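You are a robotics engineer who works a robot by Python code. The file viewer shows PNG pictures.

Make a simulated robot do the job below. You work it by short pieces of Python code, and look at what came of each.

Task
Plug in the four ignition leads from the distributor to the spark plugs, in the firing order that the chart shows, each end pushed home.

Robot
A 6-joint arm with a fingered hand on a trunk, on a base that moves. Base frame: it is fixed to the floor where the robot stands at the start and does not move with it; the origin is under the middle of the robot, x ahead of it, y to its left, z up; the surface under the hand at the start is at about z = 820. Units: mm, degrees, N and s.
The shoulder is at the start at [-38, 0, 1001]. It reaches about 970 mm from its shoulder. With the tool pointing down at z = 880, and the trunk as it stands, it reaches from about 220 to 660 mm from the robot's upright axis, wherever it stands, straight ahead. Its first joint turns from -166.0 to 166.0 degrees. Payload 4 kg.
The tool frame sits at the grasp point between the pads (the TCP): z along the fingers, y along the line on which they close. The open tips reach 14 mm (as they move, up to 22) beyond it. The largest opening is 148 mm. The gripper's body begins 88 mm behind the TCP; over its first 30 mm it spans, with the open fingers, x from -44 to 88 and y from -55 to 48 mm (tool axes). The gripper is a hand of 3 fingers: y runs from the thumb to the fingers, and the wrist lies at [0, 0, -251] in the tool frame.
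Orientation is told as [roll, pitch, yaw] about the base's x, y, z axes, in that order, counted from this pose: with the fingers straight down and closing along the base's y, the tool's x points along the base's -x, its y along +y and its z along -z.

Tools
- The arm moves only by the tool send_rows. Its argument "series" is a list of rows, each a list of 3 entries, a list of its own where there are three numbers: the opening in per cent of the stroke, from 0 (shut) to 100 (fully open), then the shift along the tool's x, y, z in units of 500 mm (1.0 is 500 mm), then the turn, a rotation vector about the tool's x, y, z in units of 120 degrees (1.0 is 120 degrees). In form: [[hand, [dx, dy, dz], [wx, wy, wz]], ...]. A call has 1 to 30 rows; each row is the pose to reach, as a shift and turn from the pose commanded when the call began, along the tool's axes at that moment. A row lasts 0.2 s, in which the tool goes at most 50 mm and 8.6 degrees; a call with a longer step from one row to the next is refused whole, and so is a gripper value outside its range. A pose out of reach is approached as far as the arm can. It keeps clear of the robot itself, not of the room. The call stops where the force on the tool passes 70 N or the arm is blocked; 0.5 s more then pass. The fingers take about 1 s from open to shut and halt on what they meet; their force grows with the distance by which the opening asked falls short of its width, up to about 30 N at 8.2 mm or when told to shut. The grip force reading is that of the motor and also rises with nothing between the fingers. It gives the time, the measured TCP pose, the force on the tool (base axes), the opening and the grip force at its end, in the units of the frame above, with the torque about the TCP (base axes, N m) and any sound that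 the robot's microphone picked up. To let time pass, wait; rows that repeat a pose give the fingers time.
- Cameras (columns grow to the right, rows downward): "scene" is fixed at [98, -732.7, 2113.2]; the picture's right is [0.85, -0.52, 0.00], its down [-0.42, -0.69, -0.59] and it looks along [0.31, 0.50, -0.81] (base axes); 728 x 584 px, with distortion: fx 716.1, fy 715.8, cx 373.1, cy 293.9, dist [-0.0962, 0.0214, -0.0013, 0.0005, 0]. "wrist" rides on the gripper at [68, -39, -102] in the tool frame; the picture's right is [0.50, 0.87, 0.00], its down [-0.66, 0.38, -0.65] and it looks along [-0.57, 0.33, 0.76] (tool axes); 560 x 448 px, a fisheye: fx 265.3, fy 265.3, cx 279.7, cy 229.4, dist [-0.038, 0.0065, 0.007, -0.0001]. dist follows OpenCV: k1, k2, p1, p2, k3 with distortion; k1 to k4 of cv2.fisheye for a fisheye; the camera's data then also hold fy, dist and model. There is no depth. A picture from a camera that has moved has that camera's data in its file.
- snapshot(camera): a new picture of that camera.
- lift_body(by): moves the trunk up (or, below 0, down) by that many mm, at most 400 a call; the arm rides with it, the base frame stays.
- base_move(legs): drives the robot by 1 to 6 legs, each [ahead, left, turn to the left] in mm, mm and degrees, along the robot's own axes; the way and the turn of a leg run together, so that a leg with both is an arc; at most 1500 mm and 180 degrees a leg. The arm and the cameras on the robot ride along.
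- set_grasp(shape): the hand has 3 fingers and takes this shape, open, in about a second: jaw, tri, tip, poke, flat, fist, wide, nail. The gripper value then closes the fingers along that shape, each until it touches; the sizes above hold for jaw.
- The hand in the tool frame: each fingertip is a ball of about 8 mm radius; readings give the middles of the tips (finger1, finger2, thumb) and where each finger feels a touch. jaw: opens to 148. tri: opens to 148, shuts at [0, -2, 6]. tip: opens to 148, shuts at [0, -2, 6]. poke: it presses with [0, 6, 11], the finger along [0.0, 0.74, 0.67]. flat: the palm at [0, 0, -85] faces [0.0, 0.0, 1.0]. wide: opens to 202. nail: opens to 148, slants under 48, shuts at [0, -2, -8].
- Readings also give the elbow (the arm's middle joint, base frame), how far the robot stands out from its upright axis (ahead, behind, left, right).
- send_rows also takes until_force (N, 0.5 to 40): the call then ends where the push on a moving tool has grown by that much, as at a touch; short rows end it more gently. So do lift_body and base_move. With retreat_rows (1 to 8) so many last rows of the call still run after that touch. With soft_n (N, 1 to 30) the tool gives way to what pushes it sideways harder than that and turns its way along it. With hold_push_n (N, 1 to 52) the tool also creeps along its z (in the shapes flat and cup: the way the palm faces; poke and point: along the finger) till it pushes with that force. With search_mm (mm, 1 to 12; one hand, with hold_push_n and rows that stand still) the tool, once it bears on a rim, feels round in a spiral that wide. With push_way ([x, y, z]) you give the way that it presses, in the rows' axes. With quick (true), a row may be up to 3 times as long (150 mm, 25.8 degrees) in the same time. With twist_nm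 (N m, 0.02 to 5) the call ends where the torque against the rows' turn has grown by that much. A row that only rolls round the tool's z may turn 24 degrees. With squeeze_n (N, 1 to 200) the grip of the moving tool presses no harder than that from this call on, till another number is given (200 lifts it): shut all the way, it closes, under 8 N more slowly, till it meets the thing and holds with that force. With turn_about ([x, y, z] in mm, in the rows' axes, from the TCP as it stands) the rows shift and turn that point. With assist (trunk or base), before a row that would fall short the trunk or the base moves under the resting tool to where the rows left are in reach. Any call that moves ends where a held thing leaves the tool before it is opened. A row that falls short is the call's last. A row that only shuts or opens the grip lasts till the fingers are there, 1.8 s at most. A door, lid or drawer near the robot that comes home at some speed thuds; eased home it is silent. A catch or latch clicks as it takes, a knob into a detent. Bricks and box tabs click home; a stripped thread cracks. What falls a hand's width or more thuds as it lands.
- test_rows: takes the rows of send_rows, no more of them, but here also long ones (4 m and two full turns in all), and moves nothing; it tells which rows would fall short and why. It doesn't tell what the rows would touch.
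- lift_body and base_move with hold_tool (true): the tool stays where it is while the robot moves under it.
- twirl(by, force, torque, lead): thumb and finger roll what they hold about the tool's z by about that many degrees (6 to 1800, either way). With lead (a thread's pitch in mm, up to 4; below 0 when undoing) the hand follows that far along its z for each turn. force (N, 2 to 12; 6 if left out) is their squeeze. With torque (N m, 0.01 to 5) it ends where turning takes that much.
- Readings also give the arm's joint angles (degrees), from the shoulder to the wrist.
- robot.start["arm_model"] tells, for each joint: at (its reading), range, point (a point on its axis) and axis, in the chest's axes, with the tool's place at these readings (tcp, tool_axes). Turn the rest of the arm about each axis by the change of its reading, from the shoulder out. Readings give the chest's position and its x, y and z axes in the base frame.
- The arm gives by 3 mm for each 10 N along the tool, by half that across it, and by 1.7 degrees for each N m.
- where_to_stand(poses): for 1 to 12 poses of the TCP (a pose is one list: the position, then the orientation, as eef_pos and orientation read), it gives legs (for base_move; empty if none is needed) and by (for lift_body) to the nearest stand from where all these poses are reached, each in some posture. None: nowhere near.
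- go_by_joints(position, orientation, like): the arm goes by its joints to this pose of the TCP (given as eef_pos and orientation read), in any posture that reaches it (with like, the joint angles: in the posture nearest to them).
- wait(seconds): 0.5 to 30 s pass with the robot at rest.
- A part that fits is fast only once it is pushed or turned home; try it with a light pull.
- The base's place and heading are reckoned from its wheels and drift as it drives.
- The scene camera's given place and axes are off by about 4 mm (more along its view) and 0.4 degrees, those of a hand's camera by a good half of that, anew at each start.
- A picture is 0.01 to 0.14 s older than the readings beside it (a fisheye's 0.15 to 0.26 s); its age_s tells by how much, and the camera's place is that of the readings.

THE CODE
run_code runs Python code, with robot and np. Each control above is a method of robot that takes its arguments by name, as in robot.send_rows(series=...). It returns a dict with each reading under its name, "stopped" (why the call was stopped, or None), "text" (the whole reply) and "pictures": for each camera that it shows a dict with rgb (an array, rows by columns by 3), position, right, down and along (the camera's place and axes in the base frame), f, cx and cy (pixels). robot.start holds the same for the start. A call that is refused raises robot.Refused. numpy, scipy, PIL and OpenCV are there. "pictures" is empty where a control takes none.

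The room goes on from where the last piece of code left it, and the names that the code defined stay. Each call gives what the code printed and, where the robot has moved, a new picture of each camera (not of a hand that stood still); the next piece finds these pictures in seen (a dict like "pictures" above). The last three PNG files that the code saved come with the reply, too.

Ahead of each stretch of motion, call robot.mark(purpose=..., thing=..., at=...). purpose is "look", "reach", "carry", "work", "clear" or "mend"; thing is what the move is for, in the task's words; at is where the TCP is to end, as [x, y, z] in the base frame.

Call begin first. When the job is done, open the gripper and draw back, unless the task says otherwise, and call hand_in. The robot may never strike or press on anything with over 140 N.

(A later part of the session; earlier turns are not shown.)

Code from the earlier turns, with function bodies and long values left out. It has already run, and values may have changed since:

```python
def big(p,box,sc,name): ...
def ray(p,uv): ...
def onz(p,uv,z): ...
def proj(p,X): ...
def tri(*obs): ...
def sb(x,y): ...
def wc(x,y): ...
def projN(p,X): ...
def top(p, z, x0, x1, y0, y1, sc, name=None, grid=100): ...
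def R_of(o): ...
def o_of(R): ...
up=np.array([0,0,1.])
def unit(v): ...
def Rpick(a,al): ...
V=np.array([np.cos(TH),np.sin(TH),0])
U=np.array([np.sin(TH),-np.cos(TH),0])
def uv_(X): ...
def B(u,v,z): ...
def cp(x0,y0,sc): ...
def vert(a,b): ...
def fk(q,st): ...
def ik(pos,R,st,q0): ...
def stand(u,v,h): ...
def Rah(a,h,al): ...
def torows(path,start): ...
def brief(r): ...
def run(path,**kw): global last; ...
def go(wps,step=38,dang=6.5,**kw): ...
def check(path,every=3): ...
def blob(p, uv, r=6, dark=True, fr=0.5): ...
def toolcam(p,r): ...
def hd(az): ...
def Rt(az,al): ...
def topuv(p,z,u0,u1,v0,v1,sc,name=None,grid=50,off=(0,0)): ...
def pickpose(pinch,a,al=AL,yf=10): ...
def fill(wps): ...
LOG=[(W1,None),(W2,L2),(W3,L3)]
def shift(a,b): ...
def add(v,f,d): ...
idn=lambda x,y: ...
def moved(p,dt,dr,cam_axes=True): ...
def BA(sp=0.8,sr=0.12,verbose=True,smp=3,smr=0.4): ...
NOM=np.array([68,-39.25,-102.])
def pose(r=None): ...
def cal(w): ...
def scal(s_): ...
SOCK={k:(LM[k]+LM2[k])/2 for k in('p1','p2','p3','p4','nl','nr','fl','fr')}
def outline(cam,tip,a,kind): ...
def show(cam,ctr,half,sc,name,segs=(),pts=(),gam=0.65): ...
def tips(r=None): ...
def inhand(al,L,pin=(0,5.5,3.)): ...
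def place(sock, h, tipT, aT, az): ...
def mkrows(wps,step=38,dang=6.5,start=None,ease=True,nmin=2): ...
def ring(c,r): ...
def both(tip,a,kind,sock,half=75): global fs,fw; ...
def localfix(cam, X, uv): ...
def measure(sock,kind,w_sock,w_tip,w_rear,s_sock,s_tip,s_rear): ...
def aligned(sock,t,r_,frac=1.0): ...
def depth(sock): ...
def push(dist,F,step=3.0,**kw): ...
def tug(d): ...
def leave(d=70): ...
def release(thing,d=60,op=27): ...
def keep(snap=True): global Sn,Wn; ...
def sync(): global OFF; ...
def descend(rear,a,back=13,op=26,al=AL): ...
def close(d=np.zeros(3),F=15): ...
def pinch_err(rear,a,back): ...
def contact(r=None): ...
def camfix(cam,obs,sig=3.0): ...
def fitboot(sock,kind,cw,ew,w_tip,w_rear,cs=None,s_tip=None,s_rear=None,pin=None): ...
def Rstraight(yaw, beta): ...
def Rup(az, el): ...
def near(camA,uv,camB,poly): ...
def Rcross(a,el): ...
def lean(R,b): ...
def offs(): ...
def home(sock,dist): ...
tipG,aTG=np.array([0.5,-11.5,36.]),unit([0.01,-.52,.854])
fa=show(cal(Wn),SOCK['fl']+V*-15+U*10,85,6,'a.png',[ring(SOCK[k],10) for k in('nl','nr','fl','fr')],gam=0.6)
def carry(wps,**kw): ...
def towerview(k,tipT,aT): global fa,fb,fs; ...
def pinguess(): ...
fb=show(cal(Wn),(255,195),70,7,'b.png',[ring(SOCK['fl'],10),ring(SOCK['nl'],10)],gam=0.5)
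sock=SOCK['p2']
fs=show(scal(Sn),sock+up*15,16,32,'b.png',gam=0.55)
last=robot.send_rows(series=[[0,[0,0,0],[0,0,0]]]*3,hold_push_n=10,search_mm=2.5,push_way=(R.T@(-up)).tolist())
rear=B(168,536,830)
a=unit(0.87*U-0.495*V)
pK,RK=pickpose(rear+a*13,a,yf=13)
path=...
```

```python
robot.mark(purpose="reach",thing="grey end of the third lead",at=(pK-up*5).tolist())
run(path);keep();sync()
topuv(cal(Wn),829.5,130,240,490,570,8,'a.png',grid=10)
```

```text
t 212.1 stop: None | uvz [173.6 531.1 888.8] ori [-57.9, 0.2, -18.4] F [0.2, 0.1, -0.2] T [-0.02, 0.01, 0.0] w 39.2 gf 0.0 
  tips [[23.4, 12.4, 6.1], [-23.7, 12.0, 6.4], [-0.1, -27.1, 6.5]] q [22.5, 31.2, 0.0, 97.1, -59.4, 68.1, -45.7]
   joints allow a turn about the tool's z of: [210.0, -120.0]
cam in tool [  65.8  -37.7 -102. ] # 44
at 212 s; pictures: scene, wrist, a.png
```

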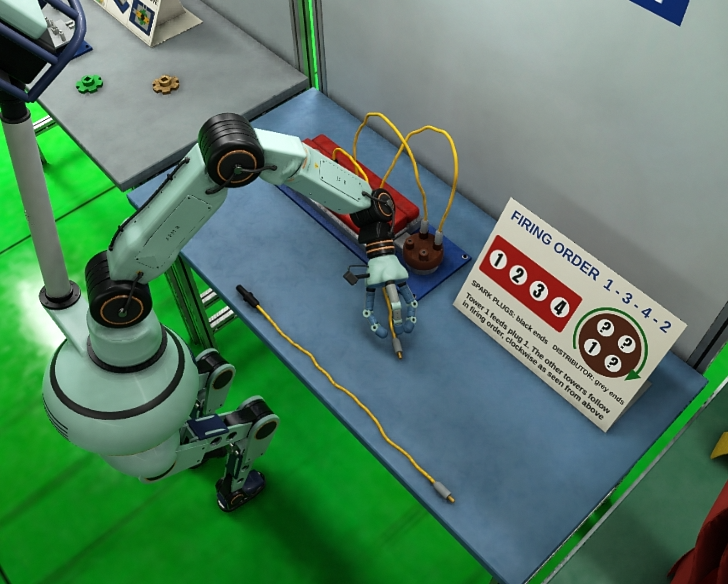

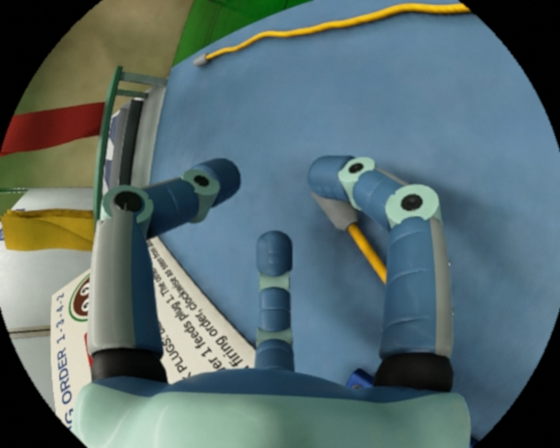

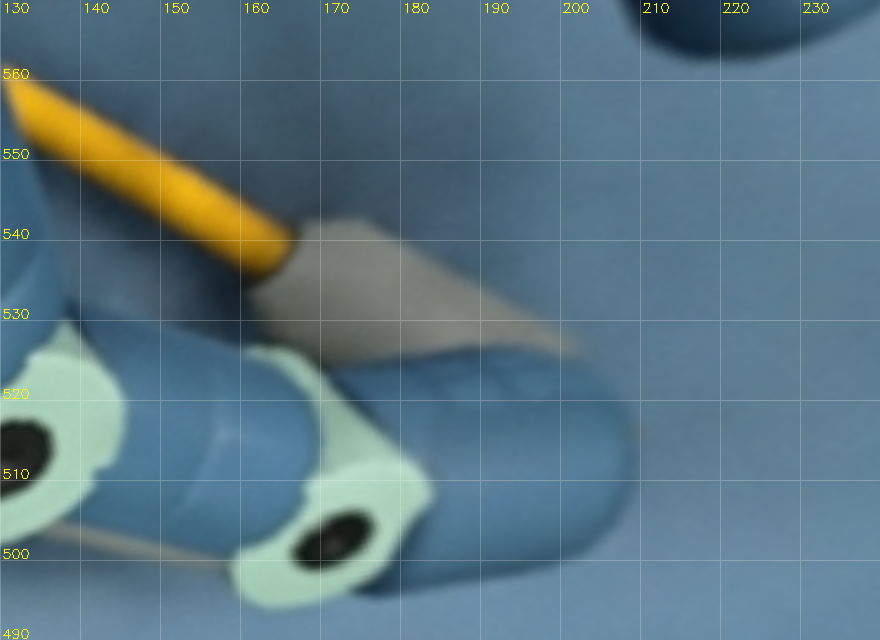

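```python
rear=B(163,538.3,829.5);a=unit(0.864*U-0.504*V)
descend(rear,a,back=13);keep();sync()
e=pinch_err(rear,a,12.5)
show(cal(Wn),rear+a*20,80,6,'c.png',outline(cal(Wn),rear+50.5*a,a,'g'),tips())
```

```text
t 214.7 stop: stopped in row 7: the force on the tool changed by as much as was asked; the commanded pose now lies on the row's line, as far along as the tool got | uvz [175.1 531.7 842.9] ori [-58.0, -0.3, -19.4] F [0.1, 0.4, 2.1] T [0.01, -0.02, 0.0] w 39.4 gf 0.0 
  tips [[23.0, 12.8, 4.4], [-23.7, 12.0, 6.4], [-0.1, -27.1, 6.5]] q [22.5, 36.2, 0.0, 96.7, -60.7, 66.2, -40.5]
   touch: [[26.4, 19.5, 9.9], [-27.7, 20.4, 11.4], -]
   joints allow a turn about the tool's z of: [210.0, -130.0]
   stopped in row 7: the force on the tool changed by as much as was asked; the commanded pose now lies on the row's line, as far along as the tool got
cam in tool [  67.8  -40.2 -100. ] # 45
pinch error [-1.8 -0.2  0. ]
at 215 s; pictures: scene, wrist, c.png
```

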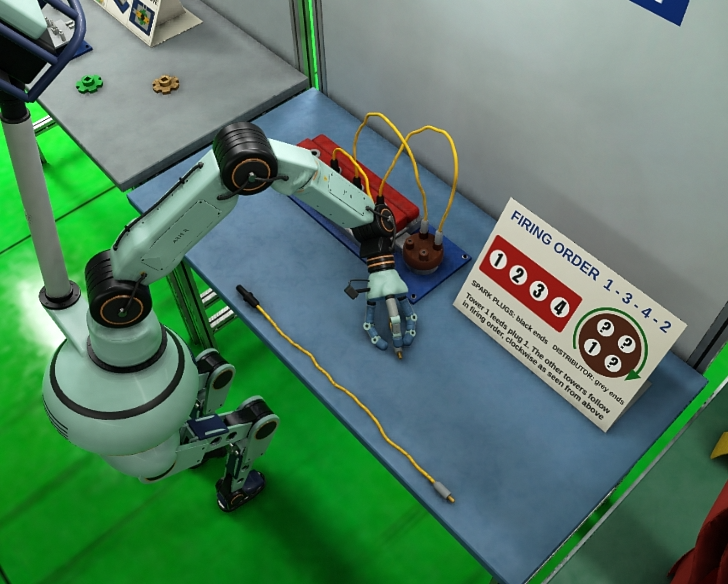

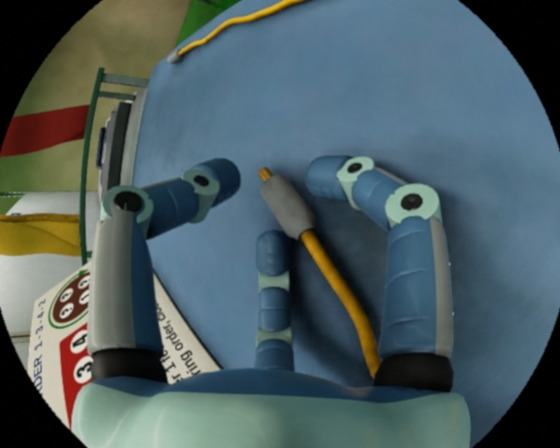

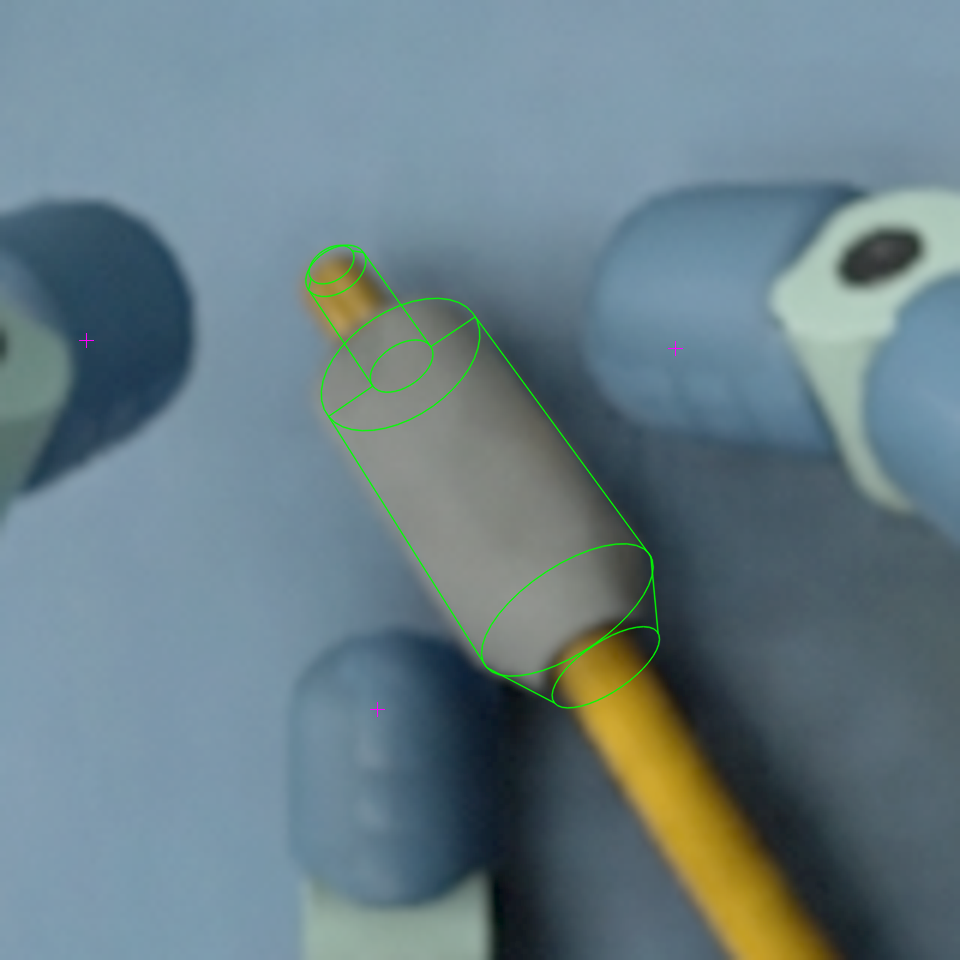

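```python
for az in (20,10,0,-10,-20):
    ph,Rh=place(SOCK['nr'],20,tipG,aTG,az)
    p,R=pose()
    path=mkrows(fill([(p+up*40,R,0),(B(160,560,985),None,0),(B(100,610,1030),None,0),(B(80,675,1000),None,0),(ph,Rh,0)]),step=36,dang=7.6)
    q=np.array(last['joint angles']);Q=[]
    for p_,R_,h in path:
        q,er=ik(p_,R_,last,q);Q.append(np.r_[q,er])
    Q=np.array(Q);ql,_=ik(ph-up*36,Rh,last,q)
    print(az,len(path),'end',q,'low',ql,'min j6',Q[:,5].min(),'max step',np.abs(np.diff(Q,axis=0)).max(0),'cam',uv_(ph+Rh@NOM))
```

```text
20 19 end [ 31.8  14.    0.   99.2  23.   27.8 -27.5] low [ 31.4  16.6   0.  101.6  26.9  23.  -31.6] min j6 27.751804851507895 max step [1.5 3.5 0.  4.2 6.8 8.1 3.5 0. ] cam [ -15.1  639.8 1023.6]
10 18 end [ 34.7  15.1   0.   97.8  34.   32.3 -47.7] low [ 34.2  17.7   0.  100.3  38.8  28.  -52.9] min j6 32.31617286569602 max step [1.6 3.7 0.  4.3 9.2 7.4 3.7 0. ] cam [  -2.1  623.9 1023.6]
0 17 end [ 37.2  16.9   0.   95.4  40.3  38.5 -63. ] low [ 36.7  19.5   0.   97.8  44.6  34.5 -68.1] min j6 38.5021574993129 max step [ 1.8  3.9  0.   4.1 10.3  6.4  5.2  0. ] cam [  13.4  610.6 1023.6]
-10 17 end [ 39.3  19.3   0.   91.8  43.3  45.5 -74.8] low [ 38.8  21.8   0.   94.2  46.7  41.7 -79.3] min j6 45.48518900344067 max step [ 1.9  4.   0.   3.5 10.1  5.   5.6  0. ] cam [  31.   600.1 1023.6]
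-20 16 end [ 40.9  22.3   0.   87.2  44.   52.8 -84.2] low [ 40.4  24.6   0.   89.7  46.7  49.1 -88.1] min j6 52.82048693599544 max step [ 2.   4.2  0.   3.3 10.   4.   5.7  0. ] cam [  50.2  592.9 1023.6]
at 215 s; pictures: none, as the robot has not moved
```

```python
close(np.clip(e,-3,3));offs()
```

```text
t 216.0 stop: None | uvz [176.7 530.4 839.2] ori [-58.0, -0.3, -19.4] F [-0.2, -0.3, 0.1] T [0.0, 0.03, 0.0] w 25.7 gf 14.8 
  tips [[13.1, 4.1, 1.5], [-13.2, 1.7, 1.5], [0.1, -10.6, -0.2]] q [22.3, 36.6, 0.0, 96.8, -60.8, 66.1, -39.9]
   touch: [[8.3, 5.8, 3.5], [-7.3, 3.8, 3.3], [-0.6, -4.6, 4.6]]
   joints allow a turn about the tool's z of: [210.0, -130.0]
pad offsets [[-4.8, 1.7, 2.0], [5.9, 2.1, 1.8], [-0.7, 6.0, 4.8]]
at 216 s; pictures: scene, wrist
```

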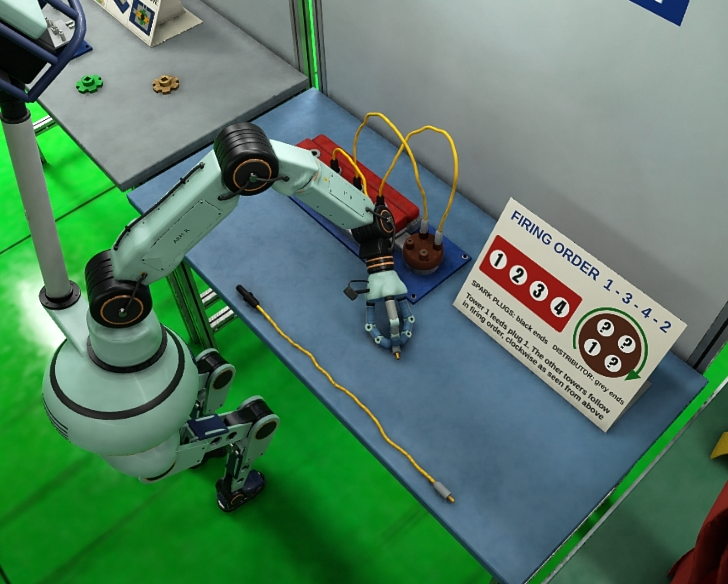

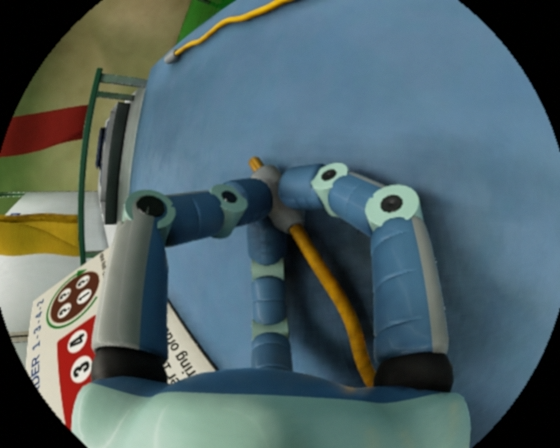

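```python
for i,(w,r) in enumerate(LOG):
    try:
        c=contact(r)
        if len(c)==3 and r['gripper_force']>5: print(i,r['time_s'],uv_(np.array(r['eef_pos'])),r['gripper_force'],r['fingertips'],[(x-np.array(t)).round(1).tolist() for x,t in zip(c,r['fingertips'])])
    except Exception as ex: pass
print(last['ft_force'])
```

```text
5 29.6 [-204.5  566.5  838.5] 15.4 [[15.2, 5.8, 3.1], [-15.2, 5.7, 2.8], [0.7, -15.6, 2.3]] [[-5.0, -1.8, 0.0], [5.2, 0.4, -0.1], [-2.0, 5.9, 3.0]]
6 33.5 [-88.6 727.9 980.1] 15.1 [[15.1, 6.3, 2.8], [-14.5, 6.7, 2.4], [-0.2, -14.0, 1.9]] [[-5.2, -0.1, 0.0], [4.3, 1.3, 1.7], [-1.0, 4.8, 4.4]]
9 52.1 [360.3 555.9 838.6] 14.7 [[11.9, 2.9, 2.9], [-12.3, 4.2, 3.3], [-0.1, -10.0, 1.0]] [[-3.9, 0.7, 0.1], [4.0, -0.7, -0.1], [0.2, 5.2, 3.0]]
10 57.6 [ 74.1 747.8 962.4] 14.7 [[12.4, 3.6, 2.8], [-13.2, 3.9, 3.4], [1.0, -9.4, 1.0]] [[-4.8, 0.8, 0.2], [5.6, 0.7, 0.9], [-0.4, 6.0, 4.4]]
14 75.3 [-193.8  878.   836.1] 10.4 [[10.5, 7.3, 1.8], [-11.7, 9.3, 2.2], [-0.7, -18.4, 4.3]] [[0.9, -4.2, 3.5], [1.2, -6.5, 1.8], [-1.7, 2.8, 4.0]]
15 80.3 [-299.3  571.6  839.7] 7.6 [[7.7, 8.2, 2.8], [-6.0, 7.6, 1.9], [0.0, -17.2, 4.5]] [[-1.2, -4.2, 5.3], [0.5, -4.5, 4.3], [0.1, 6.3, 2.7]]
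18 90.6 [-297.8  566.6  837.7] 15.0 [[11.4, 6.4, 4.8], [-13.9, 7.3, 5.7], [-0.3, -6.6, 3.6]] [[-3.9, -0.4, -0.9], [5.0, -0.2, -0.2], [-0.2, 3.2, 3.8]]
19 95.9 [-302.   735.7 1562.1] 15.1 [[12.0, 7.3, 5.2], [-14.0, 5.8, 5.2], [0.8, -5.5, 2.7]] [[-5.3, -0.4, -0.7], [4.7, 1.2, 0.1], [-1.6, 5.5, 3.1]]
20 101.4 [-302.   735.6 1561.9] 15.2 [[12.0, 7.3, 5.2], [-15.0, 7.2, 3.6], [-0.1, -4.9, 4.5]] [[-5.2, 0.0, -0.7], [5.6, -0.1, 1.3], [0.4, 5.4, 2.3]]
24 121.2 [ 47.  771.  962.5] 10.2 [[9.9, 7.5, 2.8], [-3.4, 3.7, 2.1], [-0.5, -19.8, 6.2]] [[-5.0, -5.1, 0.2], [3.5, -0.8, 0.2], [0.4, 4.0, -0.8]]
28 141.1 [-173.1  724.8  976.5] 15.0 [[14.1, 7.7, 5.7], [-15.1, 7.0, 6.6], [0.6, -9.4, 4.1]] [[-5.4, -1.8, -0.2], [5.1, 0.7, -0.7], [-0.8, 4.2, 4.1]]
33 164.6 [  54.2  618.1 1051.9] 11.2 [[13.0, 1.9, 2.0], [-13.7, 4.9, 3.7], [-1.1, -9.3, 0.6]] [[-4.9, 2.2, 1.8], [5.4, 1.0, 0.2], [0.7, 6.4, 4.3]]
35 173.2 [ 35.7 744.2 932.1] 14.6 [[13.3, 0.7, 2.1], [-11.4, 2.6, 2.0], [0.4, -8.3, 0.5]] [[-5.0, 3.1, 3.5], [3.8, 1.5, 1.0], [-0.1, 5.7, 2.2]]
39 190.9 [-253.3  724.4  977.8] 14.7 [[13.6, 7.1, 4.7], [-15.2, 7.9, 5.4], [-0.4, -13.5, 4.0]] [[-3.6, -1.7, 0.0], [4.4, -2.1, -0.3], [-1.1, 4.7, 3.3]]
40 193.5 [-249.2  727.4  960.6] 15.5 [[13.8, 9.7, 5.1], [-14.8, 9.3, 5.2], [0.3, -11.3, 4.0]] [[-4.5, -2.4, -0.3], [3.7, -2.2, -0.2], [-0.9, 2.8, 3.4]]
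41 194.9 [-249.8  725.   961.4] 14.6 [[13.8, 9.7, 5.1], [-14.8, 9.3, 5.2], [0.3, -11.3, 4.0]] [[-4.6, -2.1, -0.4], [4.0, -3.1, -0.4], [-1.3, 3.7, 3.1]]
42 196.3 [-251.3  724.2  959.7] 15.3 [[13.8, 9.7, 5.1], [-14.8, 9.3, 5.2], [0.3, -11.3, 4.0]] [[-3.2, -2.4, 0.2], [4.6, -2.2, -1.1], [-1.2, 4.3, 2.7]]
[-0.2, -0.3, 0.1]
at 216 s; pictures: none, as the robot has not moved
```

```python
ph,Rh=place(SOCK['nr'],18,tipG,aTG,12)
p,R=pose()
robot.mark(purpose="carry",thing="grey end of the third lead to the near right tower",at=ph.tolist())
path=mkrows(fill([(p+up*40,R,0),(B(160,560,985),None,0),(B(105,610,1030),None,0),(B(80,675,1000),None,0),(ph,Rh,0)]),step=38,dang=7.6)
run(path,squeeze_n=11);offs()
keep();sync();towerview('nr',tipG,aTG)
```

```text
t 217.2 stop: stopped in row 4: the held thing left the tool; the commanded pose is now the measured one | uvz [177.3 530.6 890.2] ori [-55.5, -2.4, -21.1] F [0.4, 0.2, 0.2] T [0.0, 0.01, -0.02] w 26.5 gf 11.3 
  tips [[14.3, 3.2, 2.3], [-13.1, 1.8, 1.5], [0.5, -11.6, 1.4]] q [23.6, 30.0, 0.0, 96.9, -56.9, 66.9, -44.8]
   touch: [[7.7, 6.1, 3.3], [-6.9, 4.0, 2.3], -]
   joints allow a turn about the tool's z of: [210.0, -120.0]
   stopped in row 4: the held thing left the tool; the commanded pose is now the measured one
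pad offsets [[-6.6, 2.9, 1.0], [6.2, 2.2, 0.8]]
cam in tool [  69.5  -39.8 -103.5] # 46
at 218 s; pictures: scene, wrist, a.png, b.png, c.png
```

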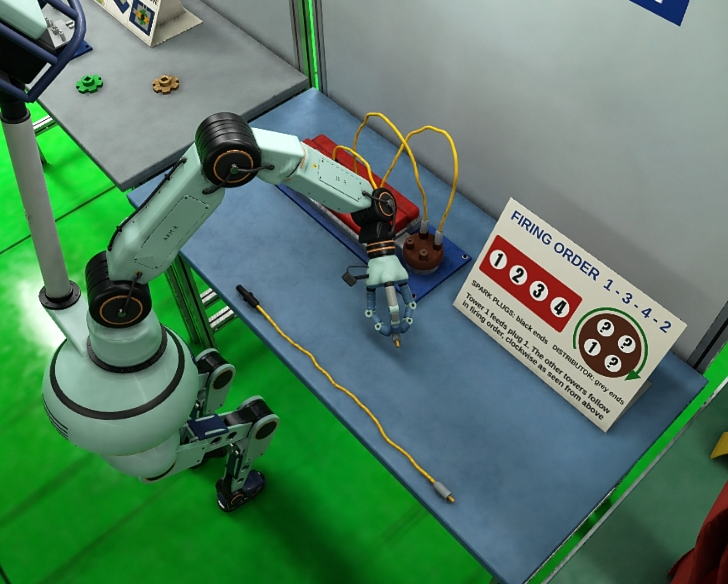

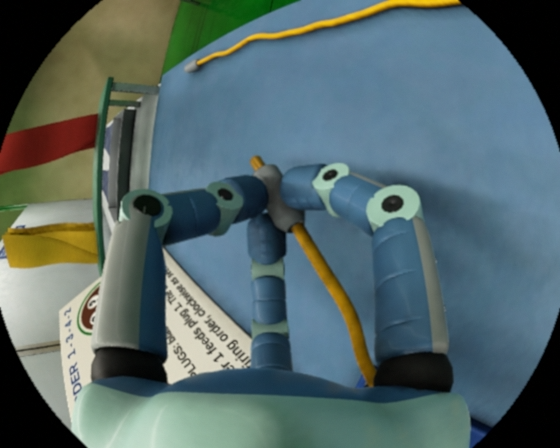

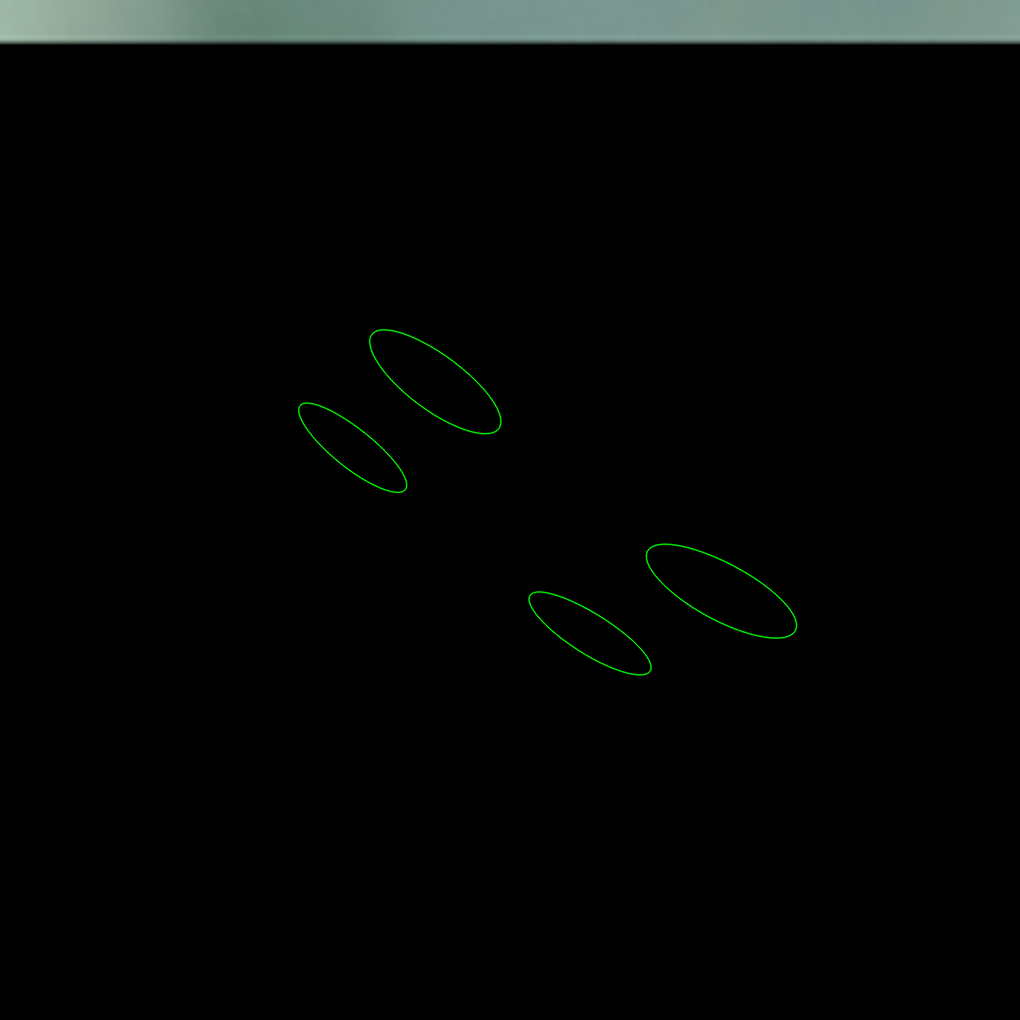

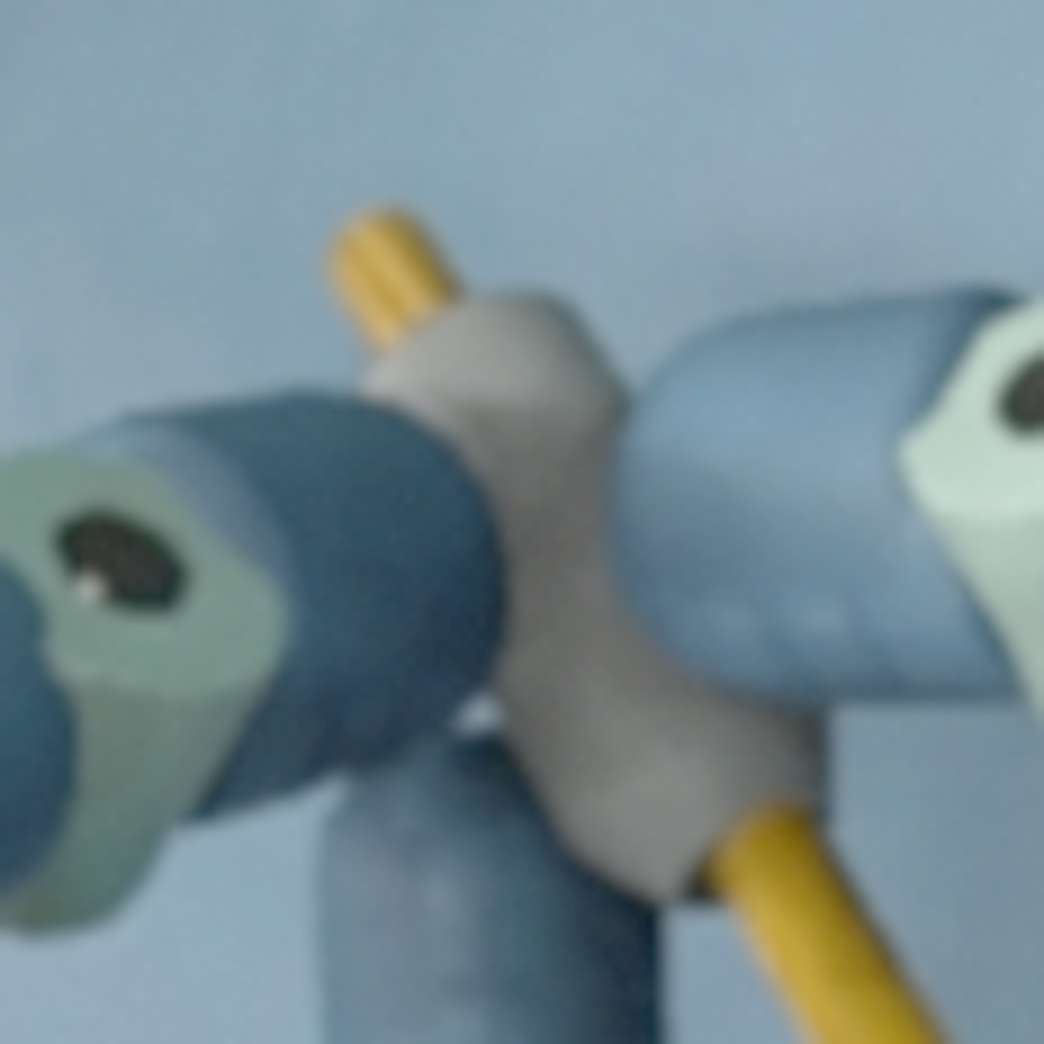

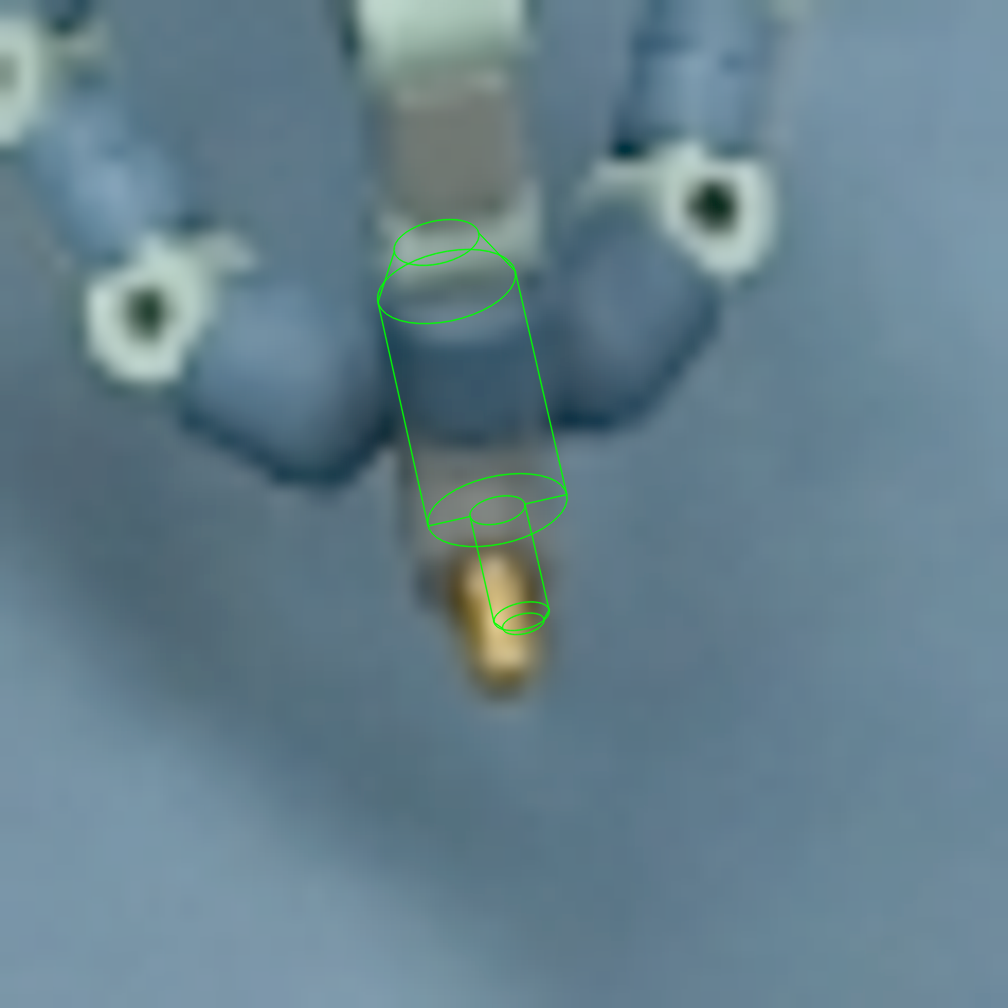

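```python
p,R=pose()
carry([(B(160,560,985),None,0),(B(105,610,1030),None,0),(B(80,675,1000),None,0),(ph+up*4,Rh,0)],step=38,dang=7.6);offs()
keep();sync();towerview('nr',tipG,aTG)
```

```text
t 223.4 stop: None | uvz [ 80.6 697.9 959.7] ori [31.0, -0.3, -91.2] F [0.0, -0.2, -0.3] T [-0.02, 0.0, 0.0] w 26.2 gf 11.1 
  tips [[13.4, 4.0, 3.0], [-13.0, 3.3, 2.1], [0.5, -11.6, 1.4]] q [34.1, 15.1, 0.0, 97.6, 31.6, 31.9, -43.1]
   touch: [[7.8, 7.2, 4.5], [-6.9, 5.2, 3.4], -]
   joints allow a turn about the tool's z of: [210.0, -130.0]
pad offsets [[-5.6, 3.2, 1.5], [6.1, 1.9, 1.3]]
cam in tool [  69.9  -39.3 -100. ] # 47
at 224 s; pictures: scene, wrist, a.png, b.png, c.png
```

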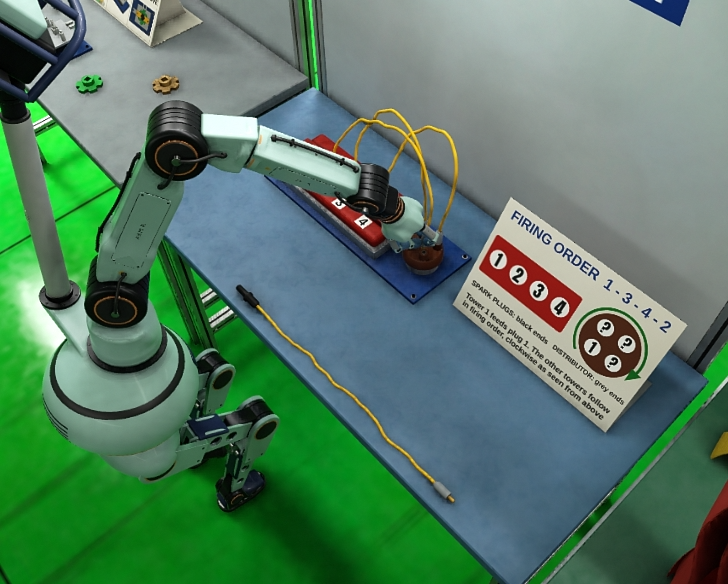

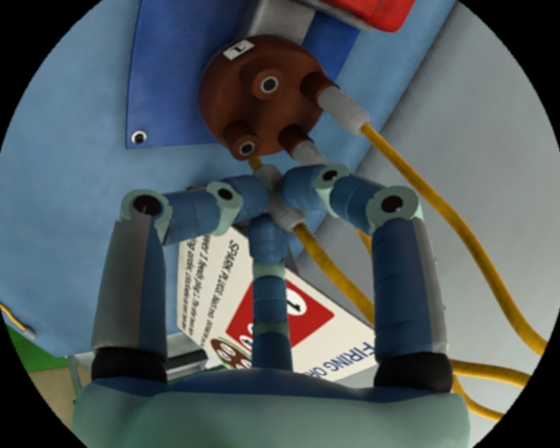

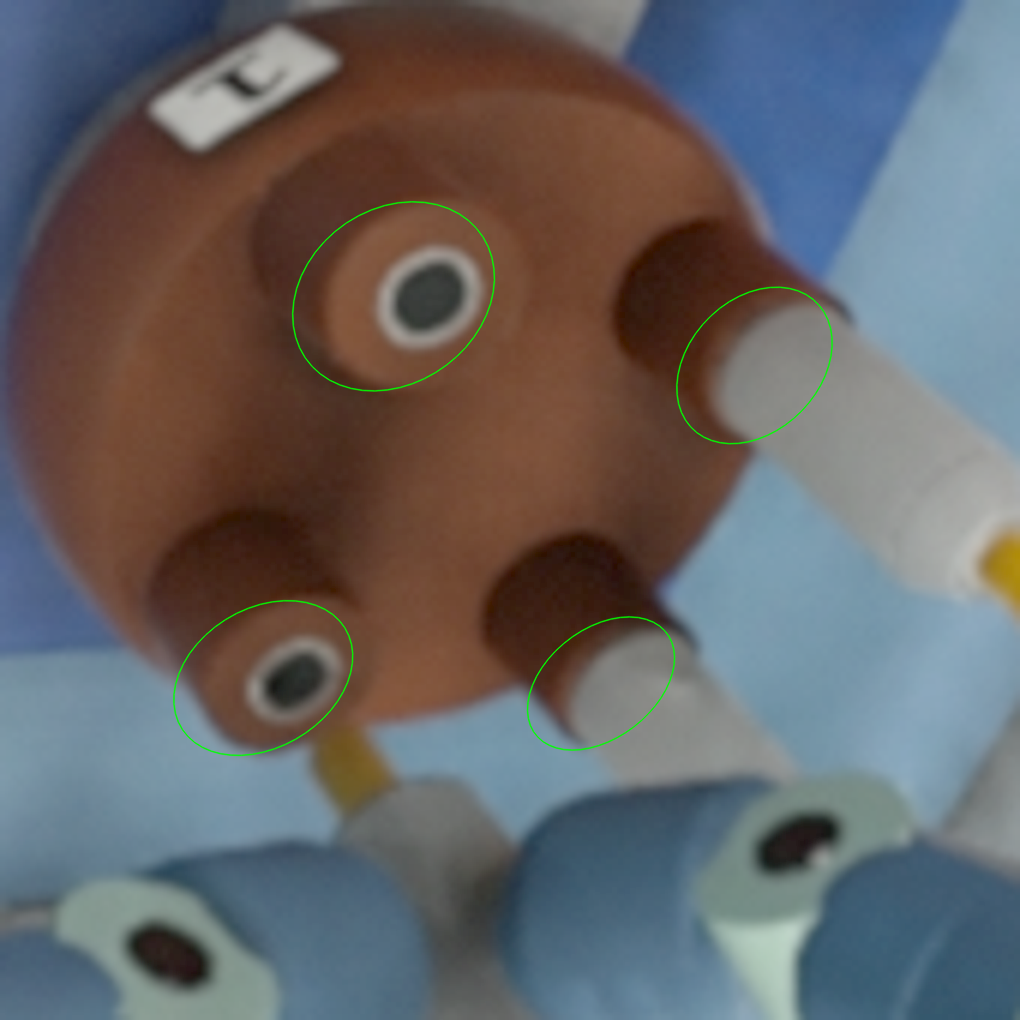

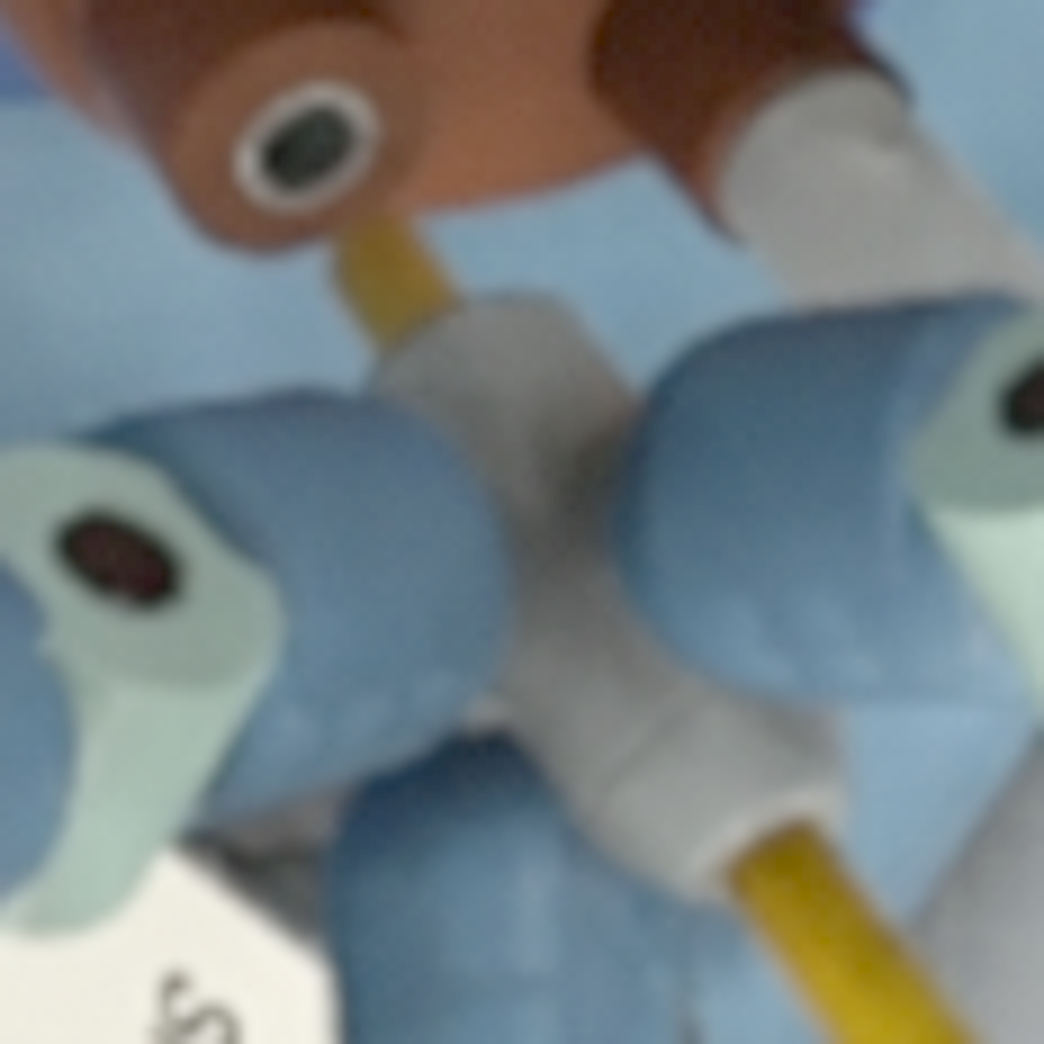

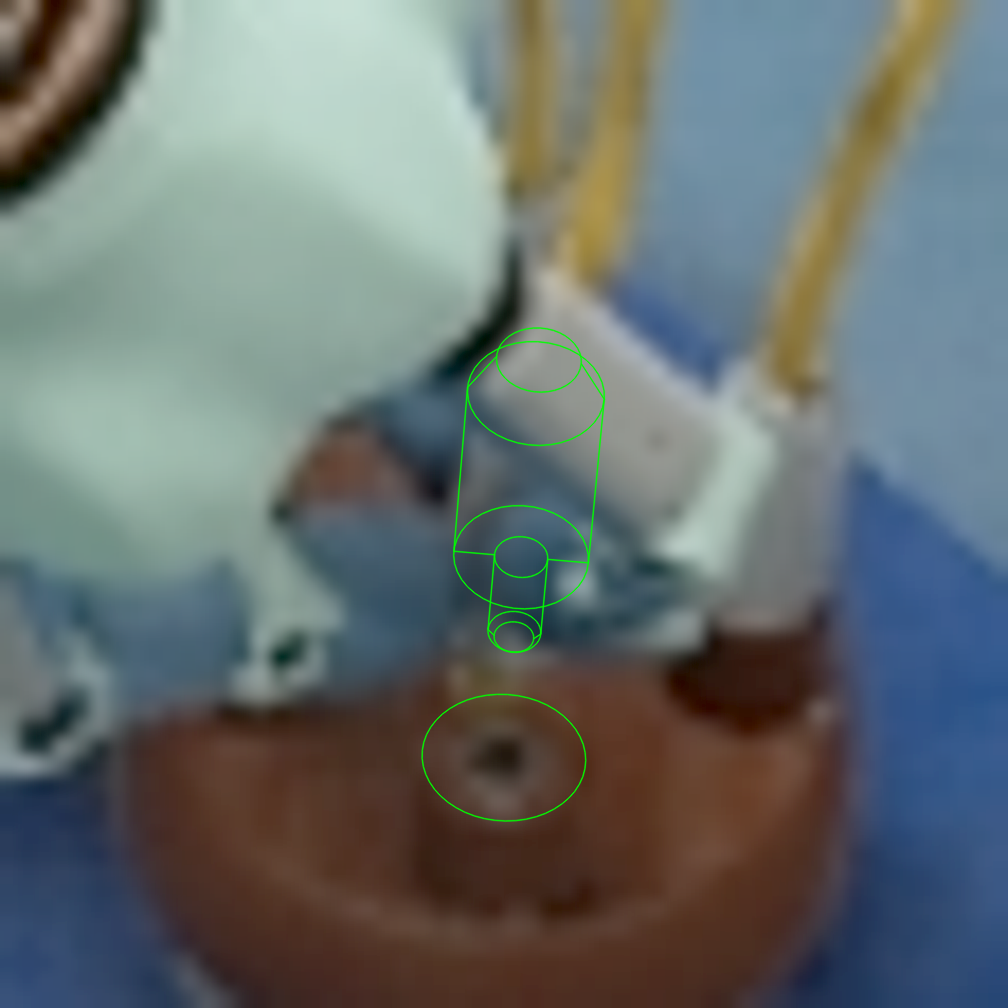

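```python
sock=SOCK['nr']
cw,ew=camfix(cal(Wn),[(SOCK['nl'],fa(430,297)),(SOCK['nr'],fa(294,680))])
cs,es=localfix(scal(Sn),sock,fs(499,758))
t_,r_=fitboot(sock,'g',cw,ew,fb(372,247),fb(768,860),cs,fs(483,700),None,pin=pinguess())
t2,r2=fitboot(sock,'g',cw,ew,fb(372,247),fb(768,860),pin=pinguess())
print(tri((cw,fb(372,247)),(cs,fs(483,700)))[0]-sock, pinguess())
show(cw,(270,190),58,9,'b.png',outline(cw,t_,unit(t_-r_),'g')+[ring(sock,3.7),ring(sock,10)],gam=0.55)
show(cs,sock+up*15,14,36,'c.png',outline(cs,t_,unit(t_-r_),'g')[:2]+[ring(sock,10)],gam=0.55)
```

```text
cam shift [ 1.1 -2.4 -1.7] res px [ 0.  0. -0. -0.]
res [-0.7  0.2  0.2 -0.9  0.7  0.9 -1.9  0.6  0.4  0.3  0.9]
tip-sock [-1.3 -1.3 13.6] len 51.0 lean [-2.4 -3.5] tool tip [  1.4 -14.7  39.8] rear [-0.2 14.4 -1.9]
res [ 0.   0.3  0.4 -0.6  0.3  0.3  0.6  0.4  1.1]
tip-sock [-1.7 -1.4 14.2] len 50.7 lean [-2.6 -3.4] tool tip [  1.8 -14.6  39.3] rear [-0.1 14.4 -2.3]
[-1.9  0.8 12.8] [0.4 9.6 5.9]
at 224 s; pictures: b.png, c.png
```

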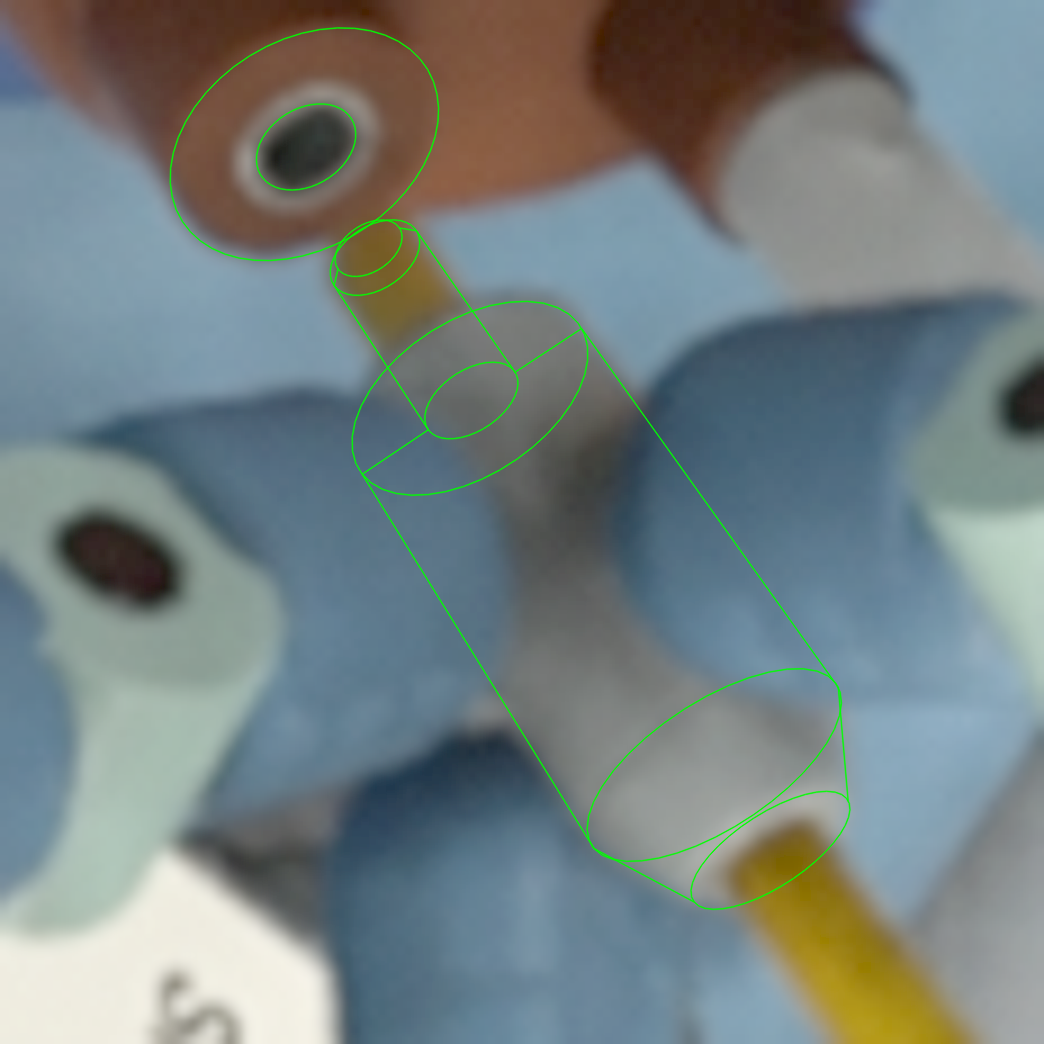

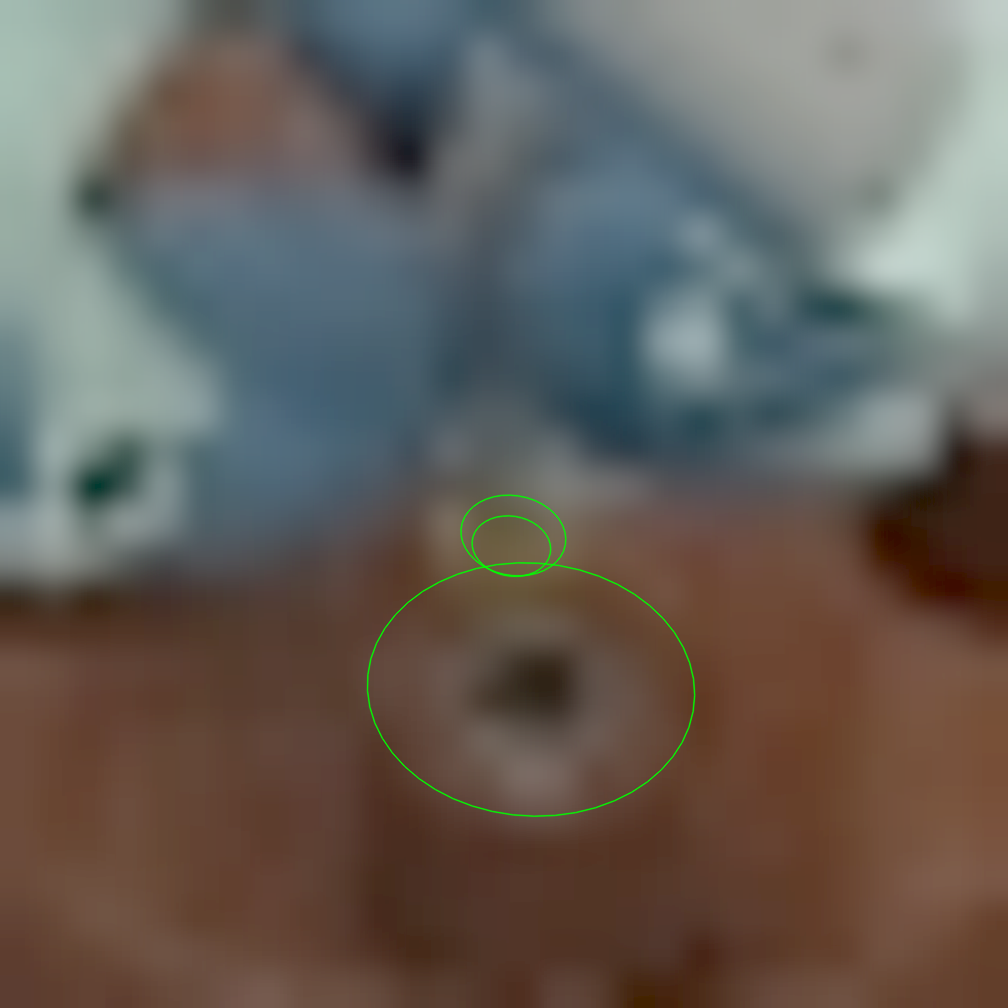

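```python
at,tT=aligned(sock,t_,r_)
robot.mark(purpose="work",thing="grey end into the near right tower",at=at(-15)[0].tolist())
run([at(h) for h in (10,6.5,4,2,-1,-4,-7,-10,-14)],until_force=5);depth(sock);offs()
```

```text
t 226.5 stop: stopped in row 9: the force on the tool changed by as much as was asked; the commanded pose now lies on the row's line, as far along as the tool got | uvz [ 78.  696.  935.1] ori [35.2, -1.9, -91.0] F [0.6, 0.7, -3.1] T [0.0, 0.04, 0.02] w 25.1 gf 10.6 
  tips [[12.5, 3.6, 2.7], [-13.0, 3.3, 2.1], [-0.1, -11.5, 1.0]] q [33.8, 15.0, 0.0, 103.6, 43.4, 23.2, -55.9]
   touch: [[8.4, 5.3, 4.3], [-6.8, 5.0, 3.6], -]
   joints allow a turn about the tool's z of: [230.0, -120.0]
   stopped in row 9: the force on the tool changed by as much as was asked; the commanded pose now lies on the row's line, as far along as the tool got
   tip rel socket [-0.5 -1.6 -8.6]
pad offsets [[-4.1, 1.7, 1.6], [6.2, 1.7, 1.5]]
at 227 s; pictures: scene, wrist
```

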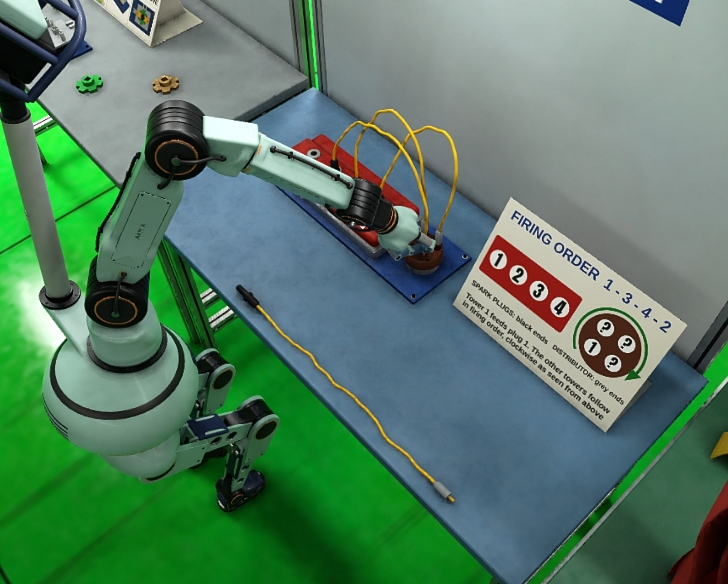

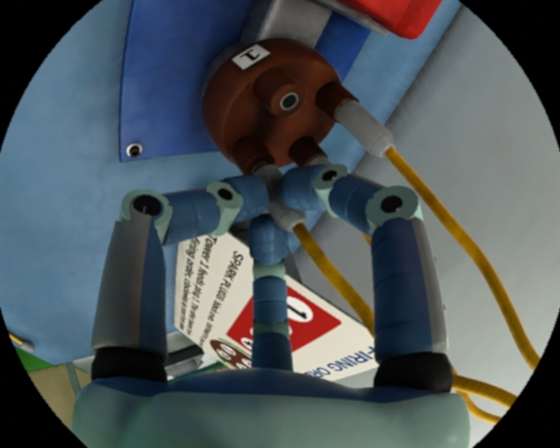

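```python
r=push(17.5,22,squeeze_n=15);depth(sock);offs()
if 'snap' in r['text']:
    tug(min((r['ft_force'][2]+5.5)/1.45,16));depth(sock);offs()
```

```text
t 230.2 stop: None | uvz [ 78.4 696.7 927.1] ori [35.6, -2.2, -91.2] F [-1.4, 1.6, 16.2] T [0.02, -0.14, 0.02] w 21.7 gf 15.4 
  tips [[13.2, 4.1, 2.1], [-12.1, 2.9, 2.1], [-0.4, -6.0, 0.7]] q [33.6, 15.8, 0.0, 104.3, 46.1, 21.6, -58.7]
   touch: [[7.9, 5.9, 6.0], [-6.6, 5.0, 5.8], [0.6, -0.9, 3.9]]
   joints allow a turn about the tool's z of: [230.0, -110.0]
   heard: snap
   tip rel socket [  0.2  -0.8 -16.5]
pad offsets [[-5.3, 1.8, 3.9], [5.5, 2.1, 3.7], [1.0, 5.1, 3.2]]
t 230.9 stop: None | uvz [ 77.6 697.3 930.4] ori [34.9, -2.0, -91.2] F [1.9, 0.0, -7.7] T [-0.01, -0.01, 0.0] w 20.8 gf 14.4 
  tips [[13.6, 1.8, 2.3], [-12.0, 0.4, 3.5], [-0.2, -8.7, 0.8]] q [33.5, 15.5, 0.0, 103.6, 42.9, 22.8, -55.4]
   touch: [[8.2, 4.6, 5.2], [-7.9, 2.9, 5.9], [-1.4, -3.1, 4.4]]
   joints allow a turn about the tool's z of: [230.0, -110.0]
   tip rel socket [ -0.8  -0.6 -13.3]
pad offsets [[-5.4, 2.8, 2.9], [4.1, 2.5, 2.4], [-1.2, 5.6, 3.6]]
at 231 s; pictures: scene, wrist
```

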